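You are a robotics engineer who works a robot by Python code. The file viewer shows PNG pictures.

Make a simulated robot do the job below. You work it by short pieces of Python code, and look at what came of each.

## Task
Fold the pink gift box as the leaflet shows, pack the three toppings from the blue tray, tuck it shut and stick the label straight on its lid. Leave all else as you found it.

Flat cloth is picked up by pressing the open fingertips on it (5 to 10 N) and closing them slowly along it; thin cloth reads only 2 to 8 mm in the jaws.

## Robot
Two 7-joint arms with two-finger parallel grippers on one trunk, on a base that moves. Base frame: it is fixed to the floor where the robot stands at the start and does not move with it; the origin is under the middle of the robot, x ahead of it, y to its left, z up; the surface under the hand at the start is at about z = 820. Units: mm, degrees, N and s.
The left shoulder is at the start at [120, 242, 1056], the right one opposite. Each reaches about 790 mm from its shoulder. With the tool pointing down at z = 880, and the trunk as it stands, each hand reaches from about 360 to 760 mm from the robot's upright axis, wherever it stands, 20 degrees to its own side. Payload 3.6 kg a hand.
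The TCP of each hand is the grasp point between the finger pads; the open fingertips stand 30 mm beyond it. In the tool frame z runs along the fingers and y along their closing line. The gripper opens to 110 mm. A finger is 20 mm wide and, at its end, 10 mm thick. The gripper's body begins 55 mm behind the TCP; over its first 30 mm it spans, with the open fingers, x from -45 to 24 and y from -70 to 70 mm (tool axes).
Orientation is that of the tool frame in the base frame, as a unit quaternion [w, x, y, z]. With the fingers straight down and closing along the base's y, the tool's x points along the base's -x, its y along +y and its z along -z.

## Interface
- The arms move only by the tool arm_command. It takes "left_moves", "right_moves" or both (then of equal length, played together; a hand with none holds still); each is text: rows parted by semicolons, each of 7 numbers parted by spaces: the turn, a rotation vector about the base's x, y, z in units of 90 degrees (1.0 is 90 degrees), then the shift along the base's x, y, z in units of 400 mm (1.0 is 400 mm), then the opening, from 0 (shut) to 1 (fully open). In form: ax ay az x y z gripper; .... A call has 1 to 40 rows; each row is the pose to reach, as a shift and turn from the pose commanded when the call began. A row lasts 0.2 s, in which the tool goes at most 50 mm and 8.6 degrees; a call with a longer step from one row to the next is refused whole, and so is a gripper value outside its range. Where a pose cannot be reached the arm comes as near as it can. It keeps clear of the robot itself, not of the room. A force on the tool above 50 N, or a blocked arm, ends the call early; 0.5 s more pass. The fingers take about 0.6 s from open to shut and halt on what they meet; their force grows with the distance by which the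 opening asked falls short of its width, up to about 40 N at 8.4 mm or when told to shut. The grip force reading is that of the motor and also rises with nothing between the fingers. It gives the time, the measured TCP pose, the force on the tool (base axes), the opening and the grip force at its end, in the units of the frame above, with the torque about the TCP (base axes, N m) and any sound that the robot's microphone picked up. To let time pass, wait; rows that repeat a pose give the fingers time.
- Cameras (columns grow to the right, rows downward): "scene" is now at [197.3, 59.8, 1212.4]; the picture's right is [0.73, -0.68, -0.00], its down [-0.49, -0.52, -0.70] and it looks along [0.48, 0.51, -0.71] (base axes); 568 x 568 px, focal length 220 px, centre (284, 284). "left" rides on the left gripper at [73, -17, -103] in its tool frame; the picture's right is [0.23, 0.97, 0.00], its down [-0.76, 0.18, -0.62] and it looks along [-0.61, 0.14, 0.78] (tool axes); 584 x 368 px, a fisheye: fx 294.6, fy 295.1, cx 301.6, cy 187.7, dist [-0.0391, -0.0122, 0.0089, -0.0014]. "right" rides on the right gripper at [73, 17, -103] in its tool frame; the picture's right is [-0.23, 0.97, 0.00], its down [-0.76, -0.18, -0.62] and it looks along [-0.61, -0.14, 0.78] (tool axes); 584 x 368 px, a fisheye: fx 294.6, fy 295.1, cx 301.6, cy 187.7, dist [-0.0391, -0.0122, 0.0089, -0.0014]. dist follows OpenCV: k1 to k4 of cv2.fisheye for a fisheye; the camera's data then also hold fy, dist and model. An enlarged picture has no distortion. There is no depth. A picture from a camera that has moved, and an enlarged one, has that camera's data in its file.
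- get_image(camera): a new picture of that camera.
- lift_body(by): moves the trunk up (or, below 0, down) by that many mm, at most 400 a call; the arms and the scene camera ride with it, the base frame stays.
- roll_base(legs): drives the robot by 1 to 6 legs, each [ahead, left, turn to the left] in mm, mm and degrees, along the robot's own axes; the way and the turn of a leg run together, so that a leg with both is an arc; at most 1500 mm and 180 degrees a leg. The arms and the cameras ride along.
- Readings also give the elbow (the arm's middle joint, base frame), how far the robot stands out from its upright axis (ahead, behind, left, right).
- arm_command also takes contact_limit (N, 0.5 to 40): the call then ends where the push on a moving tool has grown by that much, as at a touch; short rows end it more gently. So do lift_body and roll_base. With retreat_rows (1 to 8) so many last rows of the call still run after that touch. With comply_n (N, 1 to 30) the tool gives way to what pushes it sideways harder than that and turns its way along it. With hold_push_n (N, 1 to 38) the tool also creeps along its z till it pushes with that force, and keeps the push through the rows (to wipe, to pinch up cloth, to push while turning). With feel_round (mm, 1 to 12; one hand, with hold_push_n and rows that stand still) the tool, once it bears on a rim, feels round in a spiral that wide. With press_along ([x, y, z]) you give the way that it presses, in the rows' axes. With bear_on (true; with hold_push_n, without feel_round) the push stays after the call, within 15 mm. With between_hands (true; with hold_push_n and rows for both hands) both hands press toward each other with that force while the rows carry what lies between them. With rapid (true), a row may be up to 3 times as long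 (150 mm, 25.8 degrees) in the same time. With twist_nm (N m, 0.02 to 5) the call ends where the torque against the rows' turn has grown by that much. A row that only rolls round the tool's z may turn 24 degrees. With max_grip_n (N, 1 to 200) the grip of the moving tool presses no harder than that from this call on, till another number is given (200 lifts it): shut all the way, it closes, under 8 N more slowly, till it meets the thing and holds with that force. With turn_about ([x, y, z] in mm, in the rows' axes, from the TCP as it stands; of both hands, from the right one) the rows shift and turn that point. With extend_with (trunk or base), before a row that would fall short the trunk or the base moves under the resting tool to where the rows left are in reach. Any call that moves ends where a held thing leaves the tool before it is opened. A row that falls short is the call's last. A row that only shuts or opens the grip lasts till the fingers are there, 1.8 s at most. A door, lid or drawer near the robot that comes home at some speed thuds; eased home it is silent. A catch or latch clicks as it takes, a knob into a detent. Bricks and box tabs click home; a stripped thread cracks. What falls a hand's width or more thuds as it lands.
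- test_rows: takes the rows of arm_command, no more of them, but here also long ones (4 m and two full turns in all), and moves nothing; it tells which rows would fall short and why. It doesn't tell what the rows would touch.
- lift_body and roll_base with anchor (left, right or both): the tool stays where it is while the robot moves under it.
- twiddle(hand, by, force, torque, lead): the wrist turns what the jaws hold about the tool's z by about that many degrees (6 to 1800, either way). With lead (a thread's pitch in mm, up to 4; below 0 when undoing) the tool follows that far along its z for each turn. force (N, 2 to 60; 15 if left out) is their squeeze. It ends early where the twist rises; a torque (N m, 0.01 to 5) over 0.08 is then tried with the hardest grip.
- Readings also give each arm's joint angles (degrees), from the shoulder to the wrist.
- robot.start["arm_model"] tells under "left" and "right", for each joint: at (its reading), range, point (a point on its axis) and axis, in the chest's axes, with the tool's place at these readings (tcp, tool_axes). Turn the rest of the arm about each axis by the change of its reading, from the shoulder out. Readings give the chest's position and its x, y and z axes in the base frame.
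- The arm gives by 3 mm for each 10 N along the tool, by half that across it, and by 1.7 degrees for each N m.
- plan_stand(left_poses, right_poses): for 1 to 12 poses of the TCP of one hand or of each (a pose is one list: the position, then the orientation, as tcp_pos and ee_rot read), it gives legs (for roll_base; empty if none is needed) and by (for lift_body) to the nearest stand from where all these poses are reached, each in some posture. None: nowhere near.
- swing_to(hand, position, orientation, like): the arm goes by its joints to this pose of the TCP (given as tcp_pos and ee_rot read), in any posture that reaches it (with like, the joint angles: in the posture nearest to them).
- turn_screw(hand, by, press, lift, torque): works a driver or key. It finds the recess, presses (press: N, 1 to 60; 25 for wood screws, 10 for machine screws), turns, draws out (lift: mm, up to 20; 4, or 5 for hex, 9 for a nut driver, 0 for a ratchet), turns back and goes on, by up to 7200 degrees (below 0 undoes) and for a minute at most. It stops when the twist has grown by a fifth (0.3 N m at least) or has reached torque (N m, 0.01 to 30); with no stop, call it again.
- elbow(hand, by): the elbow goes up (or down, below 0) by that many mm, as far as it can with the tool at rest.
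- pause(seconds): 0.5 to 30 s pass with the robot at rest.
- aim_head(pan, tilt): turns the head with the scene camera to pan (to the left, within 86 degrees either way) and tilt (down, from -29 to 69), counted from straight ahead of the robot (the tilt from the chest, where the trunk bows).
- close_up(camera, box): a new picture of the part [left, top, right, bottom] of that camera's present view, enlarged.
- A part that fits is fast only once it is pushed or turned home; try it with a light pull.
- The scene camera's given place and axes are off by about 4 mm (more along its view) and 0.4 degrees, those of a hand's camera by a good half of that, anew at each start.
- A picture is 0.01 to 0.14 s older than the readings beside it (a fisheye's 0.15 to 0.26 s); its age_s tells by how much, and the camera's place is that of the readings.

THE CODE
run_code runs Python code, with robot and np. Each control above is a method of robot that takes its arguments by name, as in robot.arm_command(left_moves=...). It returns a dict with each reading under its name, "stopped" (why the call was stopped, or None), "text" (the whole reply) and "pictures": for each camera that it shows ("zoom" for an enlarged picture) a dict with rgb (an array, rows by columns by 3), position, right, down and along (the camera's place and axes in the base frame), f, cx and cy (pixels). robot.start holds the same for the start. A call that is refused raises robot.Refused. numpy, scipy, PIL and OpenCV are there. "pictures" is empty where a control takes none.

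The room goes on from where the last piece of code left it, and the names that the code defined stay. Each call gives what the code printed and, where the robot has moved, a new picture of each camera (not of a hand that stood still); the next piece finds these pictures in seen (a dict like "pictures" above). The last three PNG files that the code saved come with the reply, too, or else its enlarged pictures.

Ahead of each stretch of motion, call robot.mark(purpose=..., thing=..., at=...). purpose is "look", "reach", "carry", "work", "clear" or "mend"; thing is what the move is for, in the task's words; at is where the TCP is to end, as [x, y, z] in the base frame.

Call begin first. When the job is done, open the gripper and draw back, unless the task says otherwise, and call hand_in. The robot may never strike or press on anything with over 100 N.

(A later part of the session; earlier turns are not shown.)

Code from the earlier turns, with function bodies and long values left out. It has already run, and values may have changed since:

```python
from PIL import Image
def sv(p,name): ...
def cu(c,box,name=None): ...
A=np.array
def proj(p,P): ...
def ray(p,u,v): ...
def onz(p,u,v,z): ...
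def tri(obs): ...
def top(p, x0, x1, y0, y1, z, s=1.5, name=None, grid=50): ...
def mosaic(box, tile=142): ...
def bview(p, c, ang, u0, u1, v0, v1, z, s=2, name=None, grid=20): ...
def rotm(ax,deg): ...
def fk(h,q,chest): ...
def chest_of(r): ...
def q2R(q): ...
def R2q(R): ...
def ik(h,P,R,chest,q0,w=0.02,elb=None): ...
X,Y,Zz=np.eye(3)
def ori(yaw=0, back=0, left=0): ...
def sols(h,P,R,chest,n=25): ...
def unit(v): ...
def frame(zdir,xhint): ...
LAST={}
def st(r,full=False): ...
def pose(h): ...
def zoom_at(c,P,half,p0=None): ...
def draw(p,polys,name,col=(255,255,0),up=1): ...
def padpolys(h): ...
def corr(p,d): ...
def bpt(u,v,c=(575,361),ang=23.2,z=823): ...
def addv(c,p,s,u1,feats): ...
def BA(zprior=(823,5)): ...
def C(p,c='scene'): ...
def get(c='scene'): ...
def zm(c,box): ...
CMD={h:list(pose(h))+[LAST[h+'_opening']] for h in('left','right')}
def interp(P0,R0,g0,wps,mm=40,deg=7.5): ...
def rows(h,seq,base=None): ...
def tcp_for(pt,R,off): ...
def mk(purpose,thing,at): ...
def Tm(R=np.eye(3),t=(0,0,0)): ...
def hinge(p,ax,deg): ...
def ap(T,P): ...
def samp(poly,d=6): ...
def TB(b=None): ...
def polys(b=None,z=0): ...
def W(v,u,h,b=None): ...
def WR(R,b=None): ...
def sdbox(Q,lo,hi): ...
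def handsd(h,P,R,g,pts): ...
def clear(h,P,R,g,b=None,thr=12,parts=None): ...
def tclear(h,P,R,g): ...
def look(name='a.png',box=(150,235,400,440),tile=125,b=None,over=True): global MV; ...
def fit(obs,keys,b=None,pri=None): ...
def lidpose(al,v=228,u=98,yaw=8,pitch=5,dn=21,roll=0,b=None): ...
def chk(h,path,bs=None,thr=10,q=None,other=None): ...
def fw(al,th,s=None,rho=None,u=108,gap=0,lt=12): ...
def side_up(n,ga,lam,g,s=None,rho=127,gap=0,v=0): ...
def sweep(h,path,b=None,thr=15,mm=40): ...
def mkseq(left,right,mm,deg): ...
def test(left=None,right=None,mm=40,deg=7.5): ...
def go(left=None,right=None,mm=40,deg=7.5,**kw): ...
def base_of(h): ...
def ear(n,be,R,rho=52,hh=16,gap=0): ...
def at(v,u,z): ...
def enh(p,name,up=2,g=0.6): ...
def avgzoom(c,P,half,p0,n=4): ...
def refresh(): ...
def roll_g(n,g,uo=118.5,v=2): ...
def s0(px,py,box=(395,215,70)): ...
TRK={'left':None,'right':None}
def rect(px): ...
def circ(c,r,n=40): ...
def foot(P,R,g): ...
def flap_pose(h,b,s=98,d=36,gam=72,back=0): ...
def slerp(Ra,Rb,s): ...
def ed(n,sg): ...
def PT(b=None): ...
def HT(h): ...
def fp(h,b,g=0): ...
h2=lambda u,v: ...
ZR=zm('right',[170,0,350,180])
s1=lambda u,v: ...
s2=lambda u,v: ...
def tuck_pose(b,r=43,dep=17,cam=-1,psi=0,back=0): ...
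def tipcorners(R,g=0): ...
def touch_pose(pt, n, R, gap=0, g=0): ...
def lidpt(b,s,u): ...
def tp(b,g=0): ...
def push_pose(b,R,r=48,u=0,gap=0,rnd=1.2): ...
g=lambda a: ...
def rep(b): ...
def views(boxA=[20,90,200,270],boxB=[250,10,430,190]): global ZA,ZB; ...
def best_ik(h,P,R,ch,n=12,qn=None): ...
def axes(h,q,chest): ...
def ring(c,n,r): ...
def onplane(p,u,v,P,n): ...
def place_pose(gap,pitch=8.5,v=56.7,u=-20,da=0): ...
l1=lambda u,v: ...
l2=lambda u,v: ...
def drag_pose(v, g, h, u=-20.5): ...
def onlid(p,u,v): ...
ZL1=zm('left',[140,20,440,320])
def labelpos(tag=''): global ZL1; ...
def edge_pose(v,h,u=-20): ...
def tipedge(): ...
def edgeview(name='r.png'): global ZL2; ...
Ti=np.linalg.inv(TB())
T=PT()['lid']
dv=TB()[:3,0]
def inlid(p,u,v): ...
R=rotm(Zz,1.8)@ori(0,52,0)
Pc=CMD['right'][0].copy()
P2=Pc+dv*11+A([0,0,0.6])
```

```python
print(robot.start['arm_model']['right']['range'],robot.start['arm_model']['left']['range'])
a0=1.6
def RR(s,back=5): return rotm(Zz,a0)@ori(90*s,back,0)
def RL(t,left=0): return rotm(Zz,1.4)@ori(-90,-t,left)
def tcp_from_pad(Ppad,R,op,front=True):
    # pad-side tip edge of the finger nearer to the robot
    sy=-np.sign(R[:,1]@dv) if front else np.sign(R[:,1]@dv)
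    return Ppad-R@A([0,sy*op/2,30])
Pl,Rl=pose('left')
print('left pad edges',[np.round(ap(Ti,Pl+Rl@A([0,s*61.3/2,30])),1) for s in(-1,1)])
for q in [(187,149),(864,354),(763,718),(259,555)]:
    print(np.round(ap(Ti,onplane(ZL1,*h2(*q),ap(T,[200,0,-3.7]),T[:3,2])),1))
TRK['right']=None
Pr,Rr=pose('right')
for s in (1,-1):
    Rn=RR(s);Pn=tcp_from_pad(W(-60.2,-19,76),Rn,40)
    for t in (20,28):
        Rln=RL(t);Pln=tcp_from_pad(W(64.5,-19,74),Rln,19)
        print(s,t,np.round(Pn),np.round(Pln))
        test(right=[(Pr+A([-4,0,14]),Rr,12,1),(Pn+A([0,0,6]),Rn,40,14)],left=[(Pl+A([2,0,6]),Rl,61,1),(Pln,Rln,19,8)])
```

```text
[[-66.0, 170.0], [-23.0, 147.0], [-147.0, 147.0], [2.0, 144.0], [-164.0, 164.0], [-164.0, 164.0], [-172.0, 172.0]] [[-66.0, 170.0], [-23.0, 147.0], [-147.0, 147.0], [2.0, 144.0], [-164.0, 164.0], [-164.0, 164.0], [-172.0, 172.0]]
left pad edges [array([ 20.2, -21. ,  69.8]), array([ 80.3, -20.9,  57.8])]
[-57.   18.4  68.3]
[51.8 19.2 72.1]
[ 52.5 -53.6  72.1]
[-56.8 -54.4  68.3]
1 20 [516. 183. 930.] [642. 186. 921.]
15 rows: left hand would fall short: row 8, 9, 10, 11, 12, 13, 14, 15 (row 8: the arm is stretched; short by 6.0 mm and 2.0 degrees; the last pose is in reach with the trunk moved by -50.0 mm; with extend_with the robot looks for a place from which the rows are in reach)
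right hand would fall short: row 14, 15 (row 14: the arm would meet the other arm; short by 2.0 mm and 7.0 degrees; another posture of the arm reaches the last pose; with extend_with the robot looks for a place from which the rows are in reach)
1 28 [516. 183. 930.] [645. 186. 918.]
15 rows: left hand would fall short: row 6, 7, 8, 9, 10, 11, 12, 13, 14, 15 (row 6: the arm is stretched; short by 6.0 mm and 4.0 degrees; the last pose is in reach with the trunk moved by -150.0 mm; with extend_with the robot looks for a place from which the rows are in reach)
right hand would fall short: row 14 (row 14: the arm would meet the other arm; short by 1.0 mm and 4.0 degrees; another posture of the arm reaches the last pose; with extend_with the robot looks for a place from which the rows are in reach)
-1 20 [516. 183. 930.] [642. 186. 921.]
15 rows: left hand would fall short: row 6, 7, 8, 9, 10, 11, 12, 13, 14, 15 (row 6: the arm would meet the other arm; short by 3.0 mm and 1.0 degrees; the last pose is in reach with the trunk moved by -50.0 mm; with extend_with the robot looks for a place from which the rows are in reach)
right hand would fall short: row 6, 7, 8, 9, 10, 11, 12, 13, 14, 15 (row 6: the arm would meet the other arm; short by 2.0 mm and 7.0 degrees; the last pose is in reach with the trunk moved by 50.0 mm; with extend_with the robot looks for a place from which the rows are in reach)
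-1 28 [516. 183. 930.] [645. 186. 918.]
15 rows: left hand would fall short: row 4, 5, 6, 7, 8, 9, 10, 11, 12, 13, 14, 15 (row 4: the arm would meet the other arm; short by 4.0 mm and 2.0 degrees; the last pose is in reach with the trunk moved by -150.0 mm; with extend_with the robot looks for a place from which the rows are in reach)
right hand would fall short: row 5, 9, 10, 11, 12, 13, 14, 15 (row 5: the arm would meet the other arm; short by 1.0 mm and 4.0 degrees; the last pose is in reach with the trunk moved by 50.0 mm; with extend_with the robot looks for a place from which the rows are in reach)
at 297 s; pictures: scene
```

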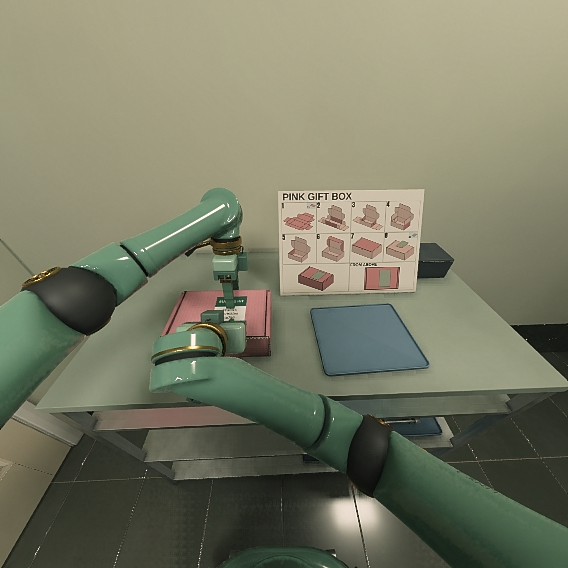

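```python
def low_pad(Ppad,R,op):
    # TCP such that the lowest pad-side tip corner of the nearer finger is at Ppad
    sy=-np.sign(R[:,1]@dv);sx=-np.sign(R[2,0])
    return Ppad-R@A([sx*10,sy*op/2,30])
Rn=RR(1);Pn=tcp_from_pad(W(-60.2,-19,76),Rn,40)
for t,l,yw in ((15,25,0),(15,35,0),(20,35,0),(20,45,0),(25,45,0)):
    Rln=RL(t,l);Pln=low_pad(W(64.5,-19,74),Rln,19)
    print(t,l,np.round(Pln),np.round(Rln[:,2],2),np.round(Rln[:,1],2))
    test(right=[(Pr+A([-4,0,14]),Rr,12,1),(Pn+A([0,0,6]),Rn,40,14),(Pn+dv*14+A([0,0,-9]),Rn,40,2)],left=[(Pl+A([2,0,6]),Rl,61,1),(Pln,Rln,19,8)])
```

```text
15 25 [640. 188. 925.] [-0.25 -0.41 -0.88] [ 0.97 -0.09 -0.23]
17 rows: every row is in reach
15 35 [640. 193. 924.] [-0.25 -0.56 -0.79] [ 0.97 -0.12 -0.21]
17 rows: every row is in reach
20 35 [642. 192. 923.] [-0.33 -0.55 -0.77] [ 0.94 -0.17 -0.28]
17 rows: left hand would fall short: row 9, 10, 11, 12, 13, 14, 15, 16, 17 (row 9: the arm is stretched; short by 3.0 mm and 2.0 degrees; the last pose is in reach with the trunk moved by -150.0 mm; with extend_with the robot looks for a place from which the rows are in reach)
20 45 [642. 197. 921.] [-0.33 -0.67 -0.66] [ 0.95 -0.22 -0.24]
17 rows: left hand would fall short: row 9, 10, 11, 12, 13, 14, 15, 16, 17 (row 9: the arm is stretched; short by 4.0 mm and 4.0 degrees; the last pose is in reach with the trunk moved by -150.0 mm; with extend_with the robot looks for a place from which the rows are in reach)
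25 45 [644. 195. 920.] [-0.41 -0.65 -0.64] [ 0.91 -0.28 -0.3 ]
17 rows: left hand would fall short: row 7, 8, 9, 10, 11, 12, 13, 14, 15, 16, 17 (row 7: the arm is stretched; short by 4.0 mm and 3.0 degrees; the last pose is in reach with the trunk moved by -50.0 mm; with extend_with the robot looks for a place from which the rows are in reach)
at 297 s; pictures: scene
```

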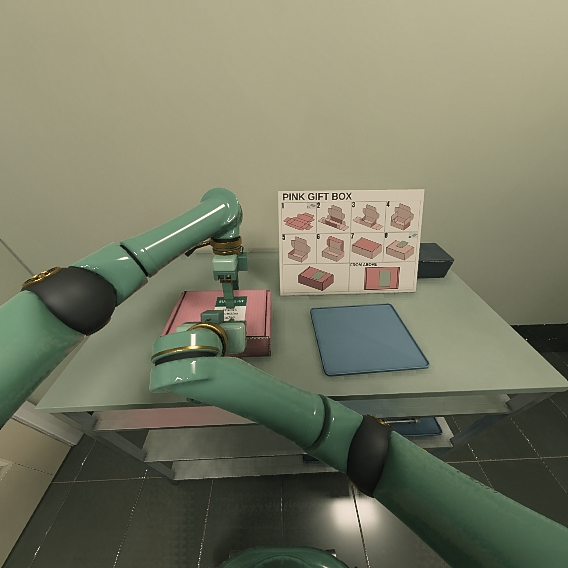

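```python
def back_pad(Ppad,R,op):
    sy=np.sign(R[:,1]@dv);sx=-np.sign(R[2,0])
    return Ppad-R@A([sx*10,sy*op/2,30])
TRK['right']=None;TRK['left']=None
Pr,Rr=pose('right');Pl,Rl=pose('left')
Rn=RR(1);Pn=tcp_from_pad(W(-59.8,-18.5,75),Rn,40)
Rln=RL(15,25);opl=42
Pln=back_pad(W(80.8,-13,64.5),Rln,opl)
print(np.round(Pn),np.round(Pln),[np.round(ap(Ti,Pln+Rln@A([sx*10,sy*(opl/2+e),30])),1) for sx in(-1,1) for sy,e in((-1,10),(-1,0),(1,0))])
RW=[(Pr+A([-4,0,16]),Rr,14,1),(Pn+A([0,0,9]),slerp(Rr,Rn,0.9),40,12),(Pn,Rn,40,2)]
LW=[(Pl+A([2,0,4]),Rl,61,1),(Pln+A([2,0,1]),Rln,opl,6),(Pln,Rln,opl,1)]
t=test(right=RW+[(Pn+dv*14+A([0,0,-9]),Rn,40,2)],left=LW)
S=mkseq(LW,RW,40,7.5)
for h in S:
    print(h,[round(min(ap(Ti,s[0]+s[1]@A([sx*10,sy*(s[2]/2+e),30]))[2] for sx in(-1,1) for sy in ((-1,1) if h=='right' else (-1,)) for e in(0,10)),1) for s in S[h]])
if 'every row' in t:
    mk('mend','label',Pn)
    r=go(right=RW,left=LW)
    labelpos()
```

```text
[516. 184. 929.] [626. 197. 922.] [array([ 30.6, -25.4,  85.1]), array([ 40.2, -26.5,  82.8]), array([ 80.8, -31.1,  73. ]), array([30.6, -7.3, 76.7]), array([40.2, -8.4, 74.4]), array([ 80.8, -13. ,  64.5])]
17 rows: every row is in reach
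left [np.float64(73.6), np.float64(73.9), np.float64(74.0), np.float64(74.1), np.float64(74.4), np.float64(74.8), np.float64(75.4), np.float64(74.4), np.float64(74.4), np.float64(74.4), np.float64(74.4), np.float64(74.4), np.float64(74.4), np.float64(74.4), np.float64(74.4)]
right [np.float64(84.6), np.float64(83.3), np.float64(81.9), np.float64(80.6), np.float64(79.4), np.float64(78.5), np.float64(77.8), np.float64(77.4), np.float64(77.3), np.float64(77.6), np.float64(78.3), np.float64(79.4), np.float64(80.9), np.float64(77.4), np.float64(74.1)]
time_s: 301.1 | left_tcp_pos: [627.2, 197.8, 921.1] | left_force: [-0.3, 0.0, -1.1] | left_opening: 42.6 | left_gripper_force: 0.0 | left_joint angles: [88.6, 16.2, -58.2, 45.0, 135.4, -127.4, -18.2] | right_tcp_pos: [517.5, 183.5, 925.7] | right_force: [-0.4, 0.6, -1.0] | right_opening: 40.2 | right_gripper_force: 0.0 | right_joint angles: [86.2, -16.3, -65.4, 61.5, 105.5, -133.7, 26.2] | stops so far: 1, the hardest at 87 N
    left off [ 0.7  0.7 -1.2] 0.2
    right off [ 1.5 -0.  -3.3] 1.0
at 301 s; pictures: scene, right, left, a.png, l.png
```

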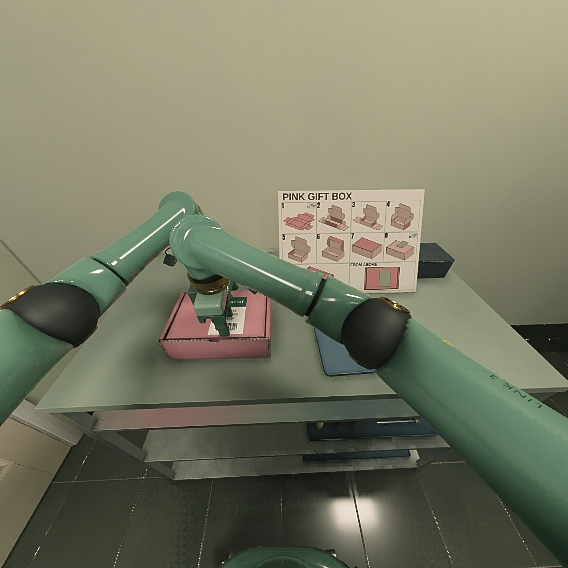

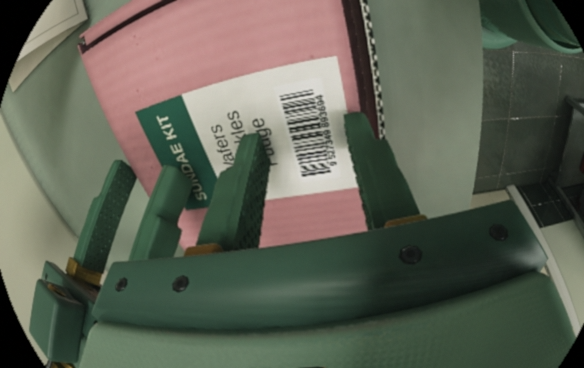

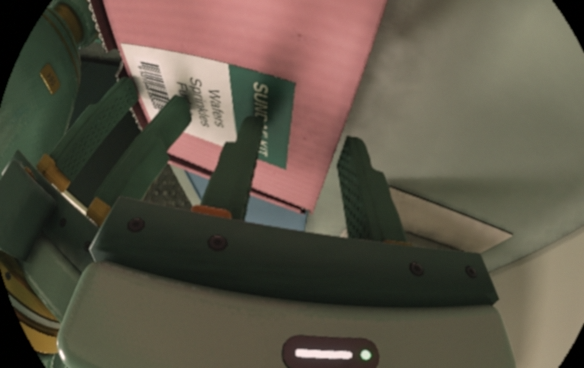

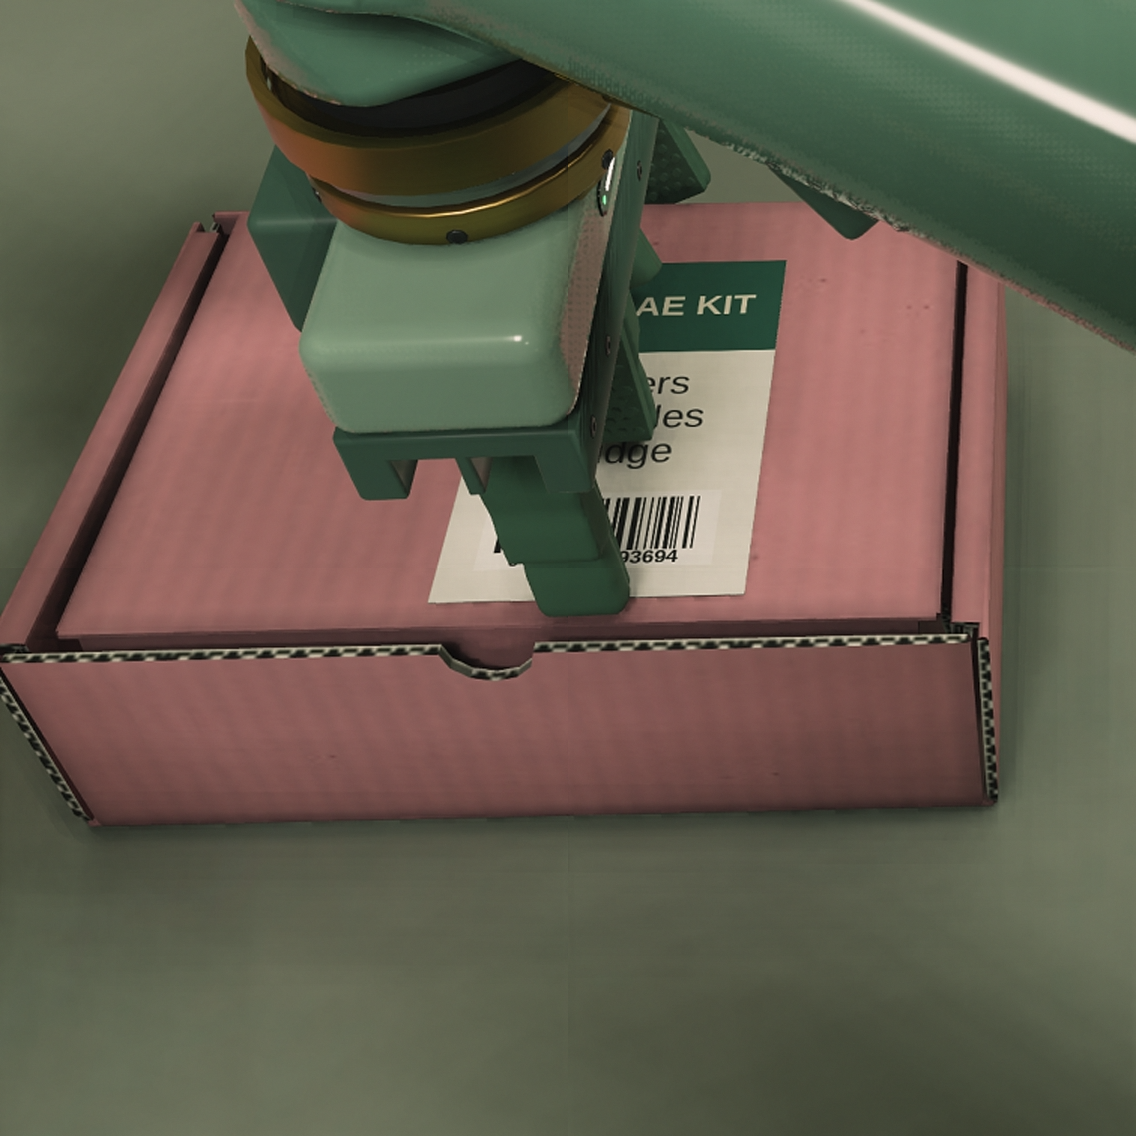

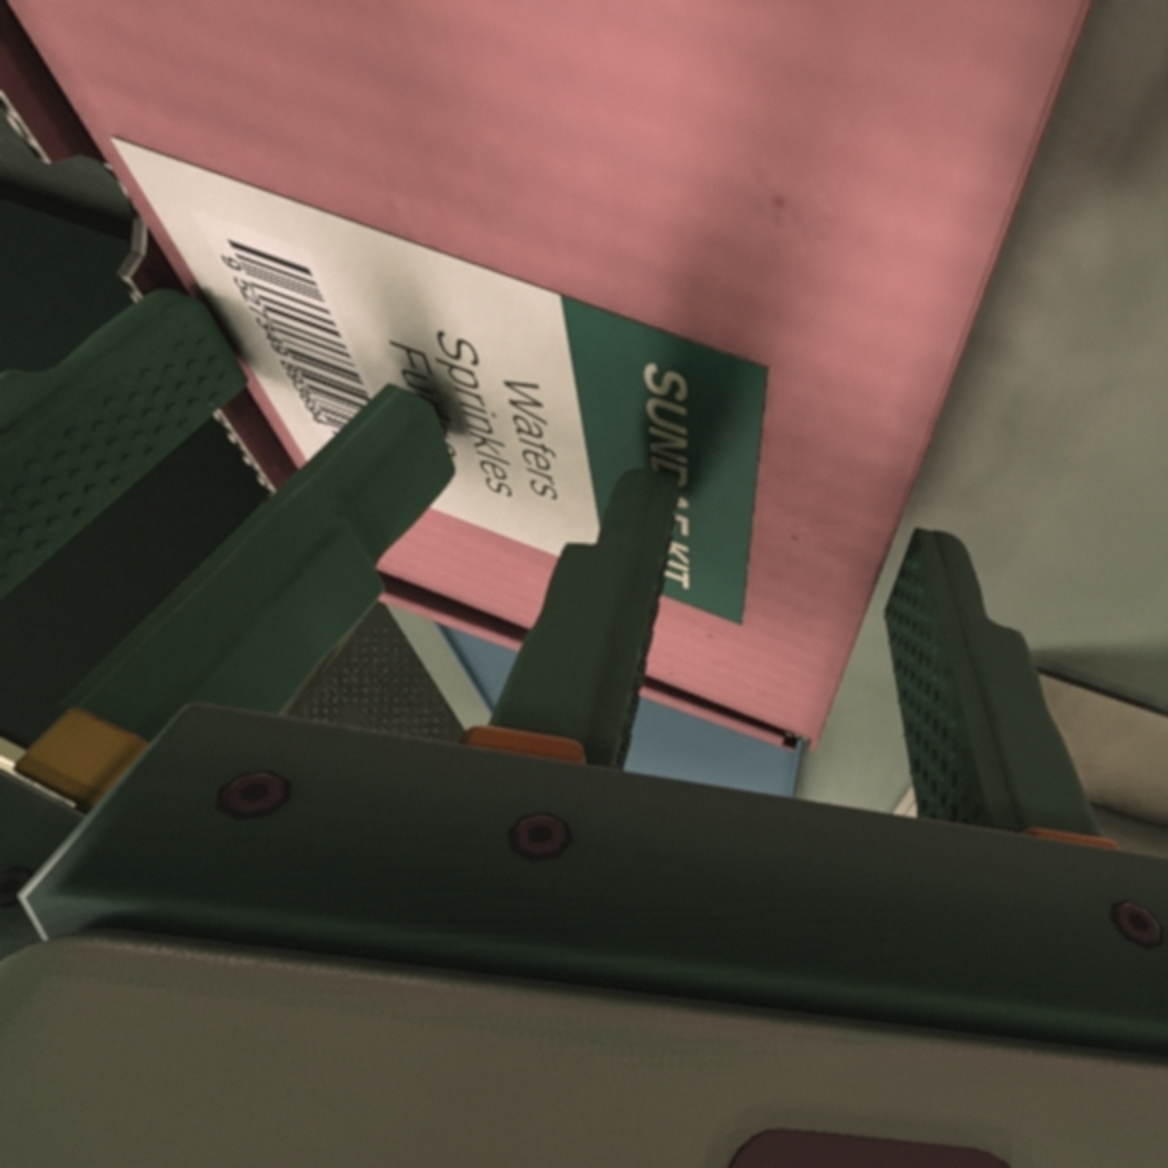

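```python
def pads(h):
    P,R=pose(h);op=LAST[h+'_opening']
    return np.round([ap(Ti,P+R@A([sx*10,sy*op/2,30])) for sy in(-1,1) for sx in(-1,1)],1)
print(pads('right'));print(pads('left'))
def rview(box=[270,40,420,190]):
    global ZR
    ZR=zm('right',box);Image.fromarray(ZR['rgb']).resize((1168,1168),Image.BICUBIC).save('r.png')
rview()
ZR2=zm('right',[60,60,240,240]);Image.fromarray(ZR2['rgb']).resize((1168,1168),Image.BICUBIC).save('r2.png')
def onl(p,q,dz=0): return np.round(ap(Ti,onplane(p,*h2(*q),ap(T,[200,0,-3.7-dz]),T[:3,2])),1)
for q in [(111,137),(768,367),(743,623),(905,510),(870,610),(60,75)]: print(q,onl(ZL1,q))
for q in [(429,602),(744,594),(786,261),(700,622)]: print(q,np.round(ap(Ti,onplane(MV,*q,ap(T,[200,0,-3.7]),T[:3,2])),1))
```

```text
[[-18.4  -8.8  75. ]
 [-18.2 -28.8  75.4]
 [-58.4  -9.1  71.5]
 [-58.3 -29.1  71.8]]
[[ 40.7 -26.   81.7]
 [ 40.7  -7.8  73.3]
 [ 81.9 -30.5  71.7]
 [ 81.8 -12.4  63.2]]
(111, 137) [-58.3  19.2  68.2]
(768, 367) [51.1 19.5 72.1]
(743, 623) [ 51.7 -53.   72.1]
(905, 510) [76.8  0.5 73. ]
(870, 610) [ 77.2 -30.4  73. ]
(60, 75) [-61.2  27.1  68.1]
(429, 602) [-60.4  18.3  68.2]
(744, 594) [-60.5 -57.1  68.2]
(786, 261) [ 52.5 -56.9  72.1]
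(700, 622) [-68.1 -47.5  67.9]
at 301 s; pictures: r.png, r2.png
```

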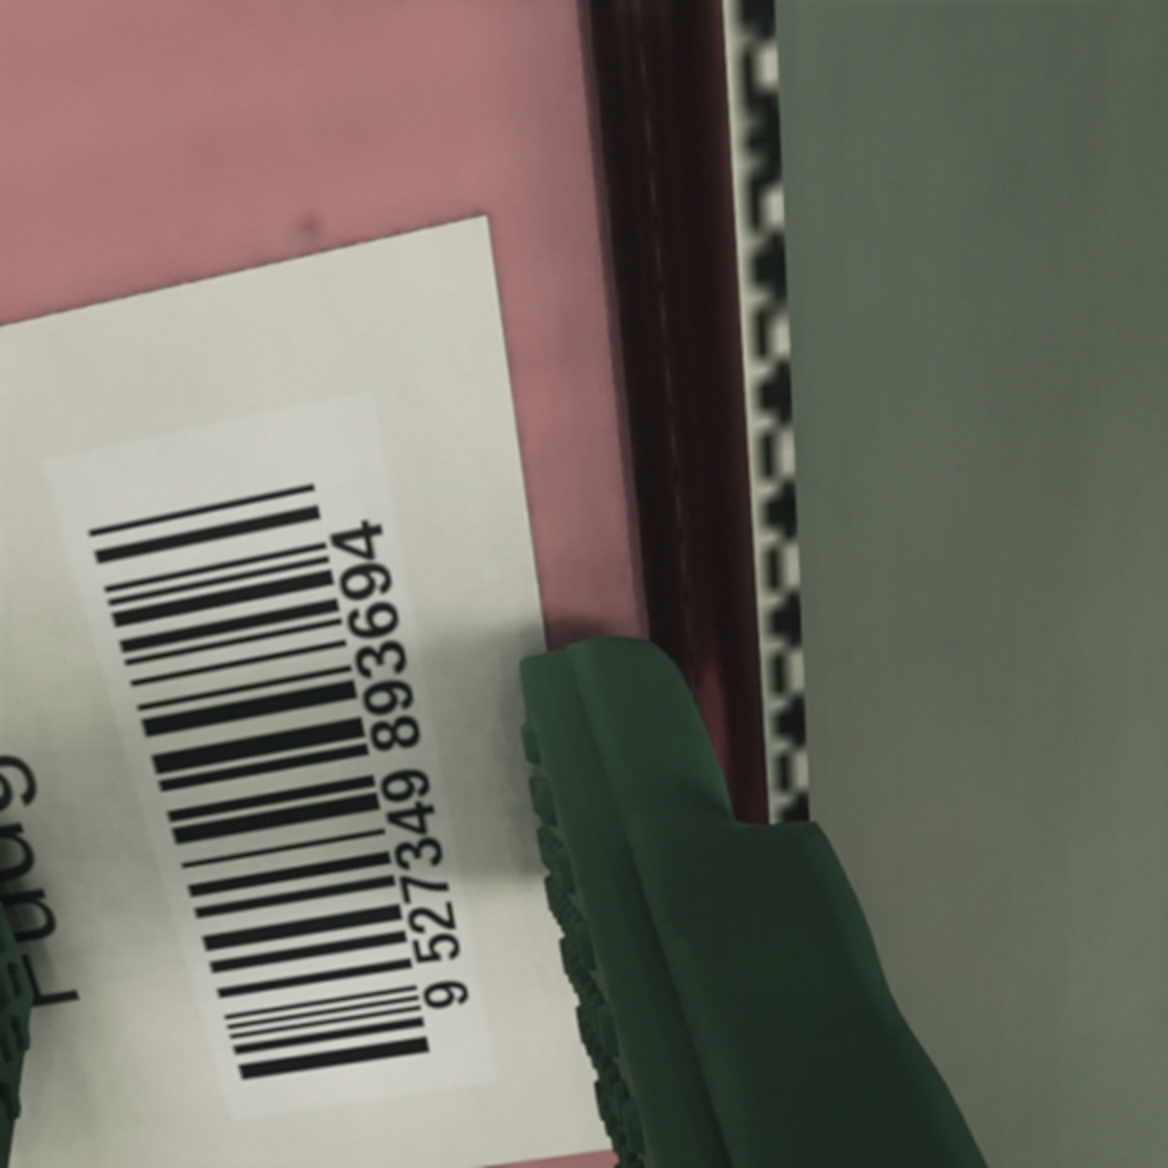

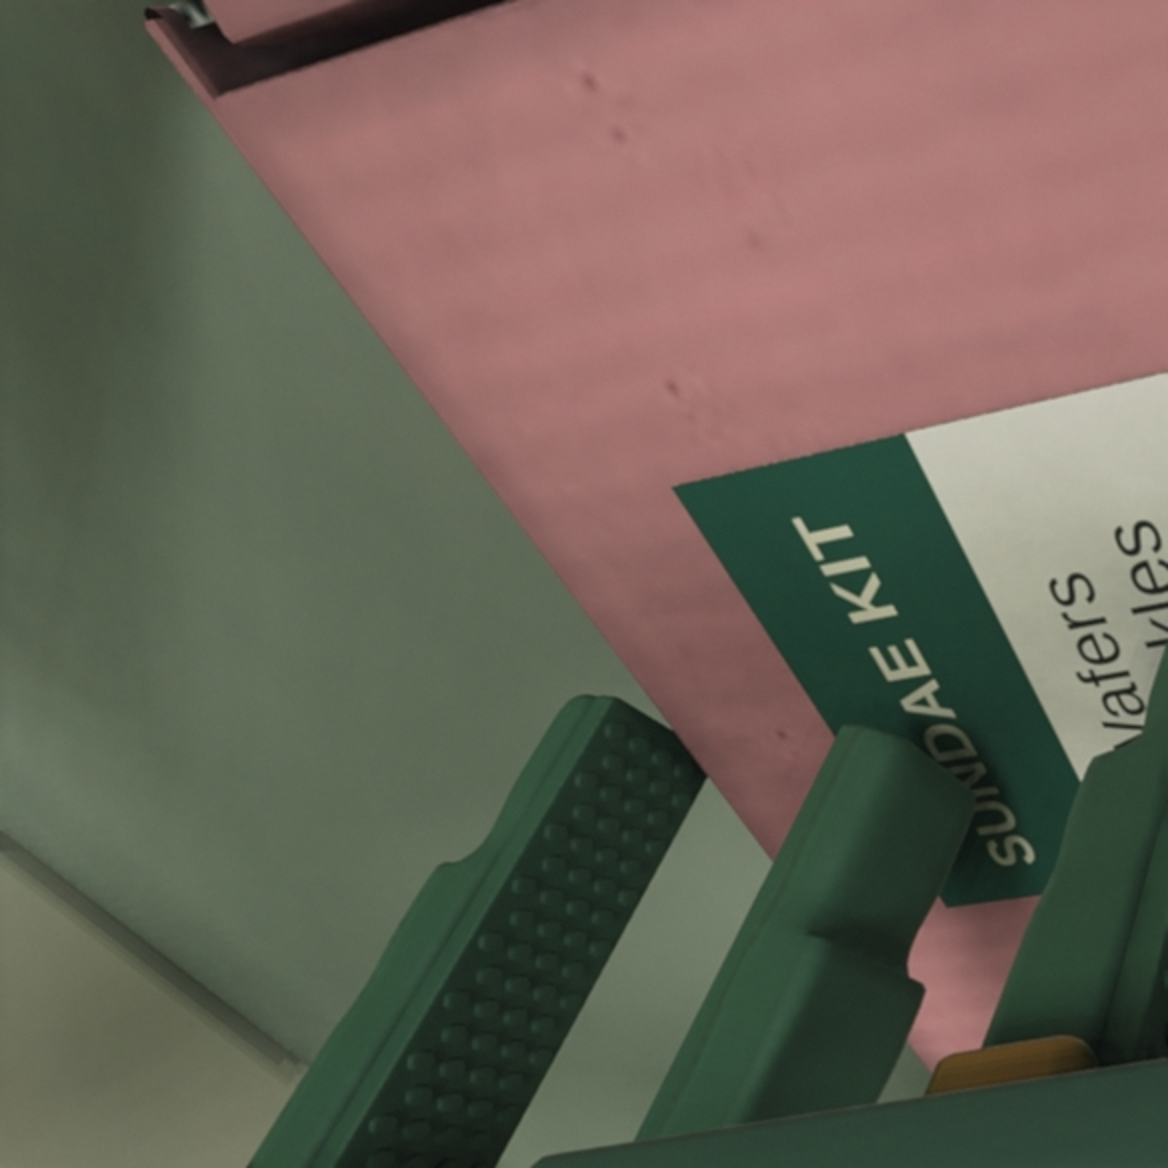

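```python
Pc=CMD['right'][0].copy();Lc=CMD['left'][0].copy()
P1=Pc-dv*3.2+A([0,0,-0.5]);P2=P1+A([0,0,-4.6])
mk('mend','label',P2)
r=go(right=[(P1,Rn,40,1),(P2,Rn,40,2)],left=[(Lc-dv*3.3+A([0,0,0.8]),Rln,opl,3)])
print(pads('right'));print(pads('left'))
rview([310,80,390,160]);ZL1=zm('left',[110,20,410,320]);Image.fromarray(ZL1['rgb']).resize((1168,1168),Image.BICUBIC).save('l.png')
```

```text
time_s: 302.0 | left_tcp_pos: [623.7, 198.4, 924.4] | left_force: [1.8, 0.1, 0.4] | left_opening: 42.4 | left_gripper_force: 0.9 | left_joint angles: [88.3, 16.8, -58.3, 46.6, 135.6, -127.2, -17.3] | right_tcp_pos: [513.9, 184.7, 920.2] | right_force: [1.2, 0.7, 4.8] | right_opening: 39.6 | right_gripper_force: 0.1 | right_joint angles: [85.6, -16.0, -65.9, 62.9, 105.5, -133.5, 27.2] | stops so far: 1, the hardest at 87 N
    left off [0.5 1.4 1.3] 0.2
    right off [ 1.1  1.3 -3.7] 0.9
[[-22.3  -7.5  69.5]
 [-22.2 -27.5  69.8]
 [-61.7  -7.8  66. ]
 [-61.6 -27.8  66.3]]
[[ 37.4 -25.3  84.9]
 [ 37.3  -7.2  76.5]
 [ 78.4 -29.8  75. ]
 [ 78.3 -11.7  66.6]]
at 302 s; pictures: scene, right, r.png, l.png
```

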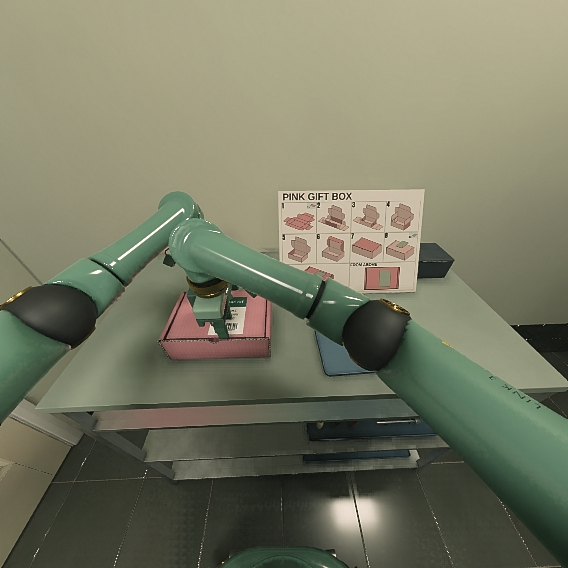

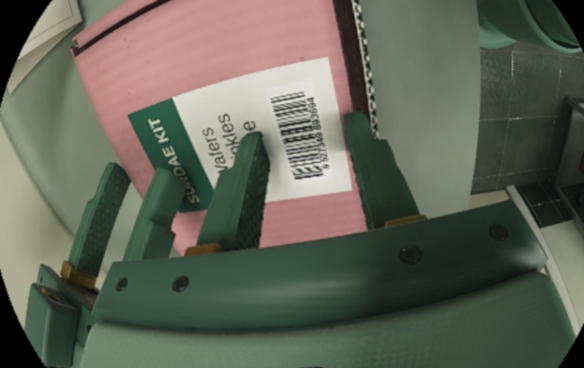

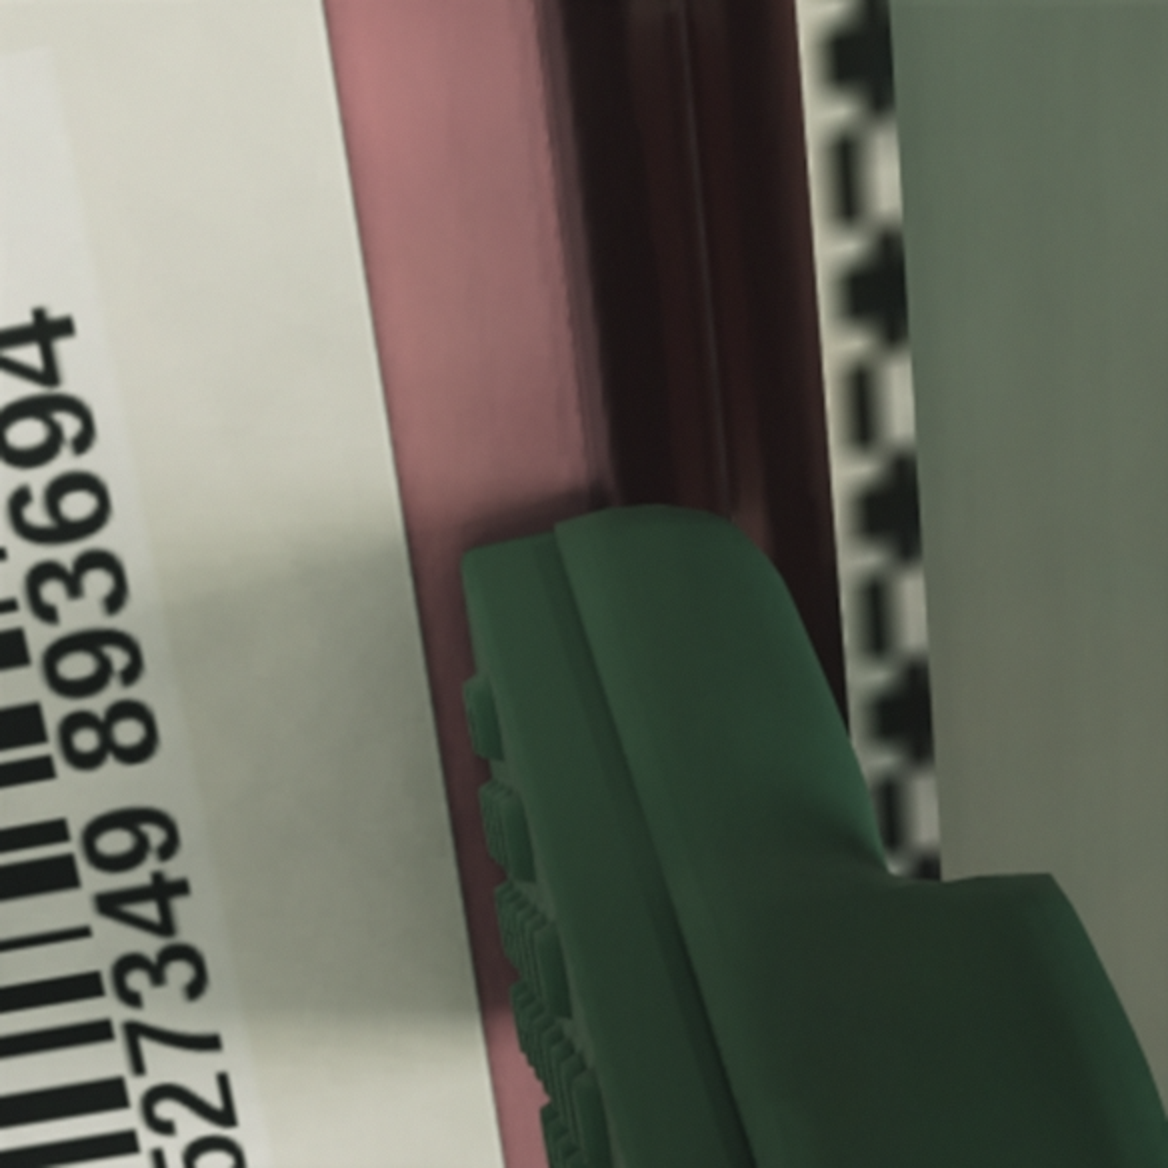

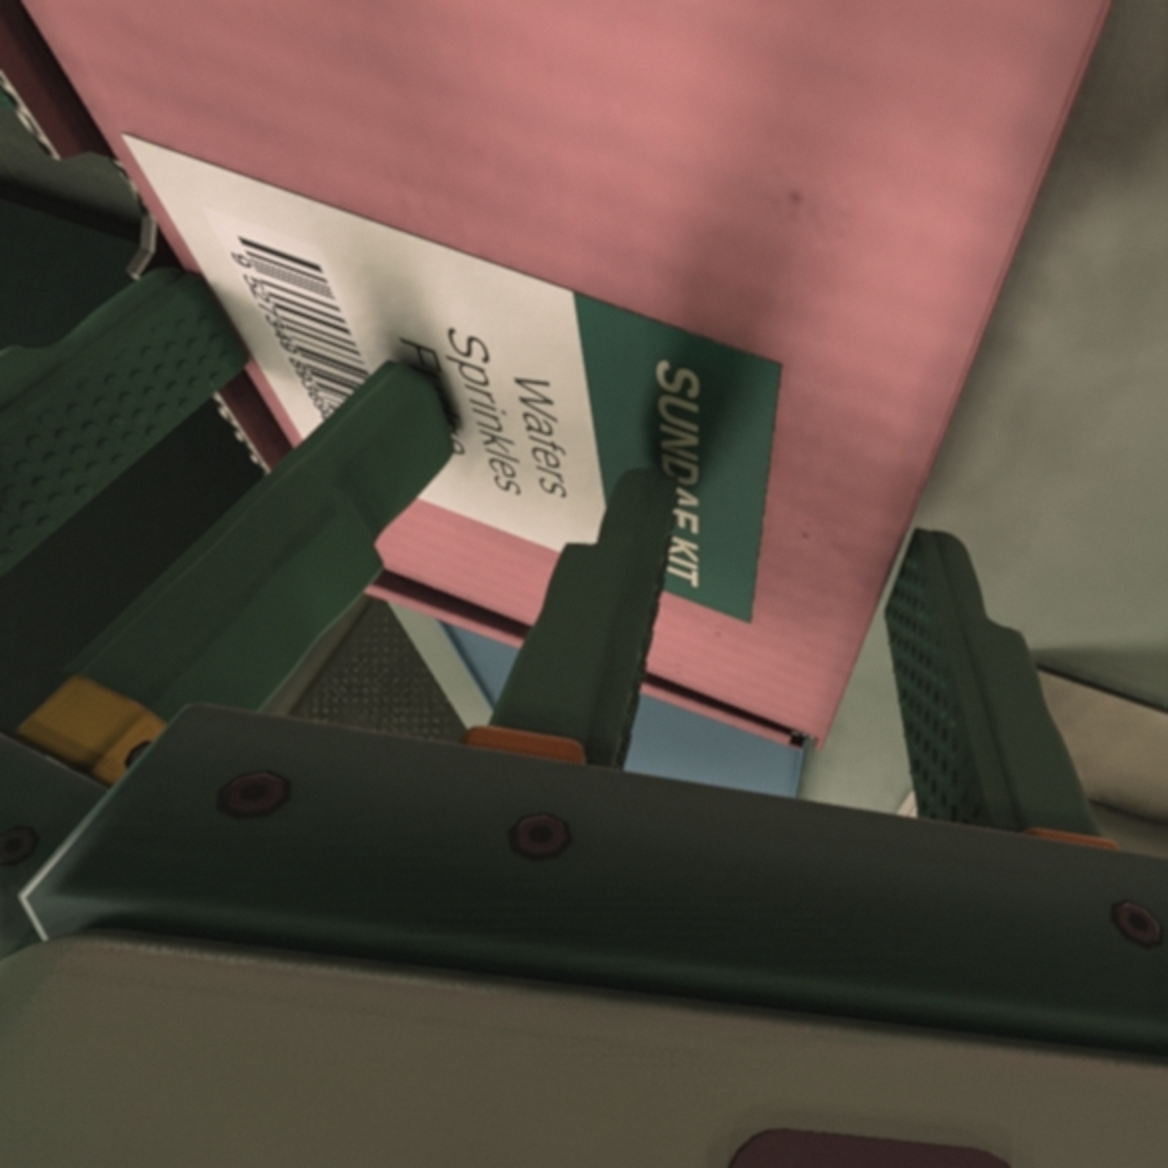

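```python
Pc=CMD['right'][0].copy();Lc=CMD['left'][0].copy()
P2=Pc+dv*9+A([0,0,0.2])
mk('mend','label',P2)
r=go(right=[(P2,Rn,40,6)],left=[(Lc+A([0,0,-1.5]),Rln,opl,1)],contact_limit=18)
print(pads('right'));print(pads('left'))
rview([270,40,420,190]);labelpos()
```

```text
time_s: 303.7 | left_tcp_pos: [624.0, 197.2, 921.3] | left_force: [5.3, 0.2, -0.5] | left_opening: 43.0 | left_gripper_force: 2.7 | left_joint angles: [88.0, 17.0, -58.1, 47.2, 135.0, -126.6, -17.4] | right_tcp_pos: [521.8, 185.3, 921.3] | right_force: [-4.6, -1.3, 7.1] | right_opening: 40.4 | right_gripper_force: 1.9 | right_joint angles: [86.1, -17.4, -64.8, 58.8, 104.1, -132.4, 23.7] | stops so far: 1, the hardest at 87 N
    left off [ 0.8  0.2 -0.3] 0.5
    right off [ 0.   1.6 -2.8] 1.0
[[-14.2  -7.1  70.4]
 [-14.1 -27.1  70.7]
 [-54.5  -7.4  67.2]
 [-54.3 -27.4  67.6]]
[[ 37.5 -26.5  81.8]
 [ 37.4  -8.4  73.3]
 [ 79.1 -31.   71.9]
 [ 79.  -12.8  63.4]]
at 304 s; pictures: scene, right, r.png, a.png, l.png
```

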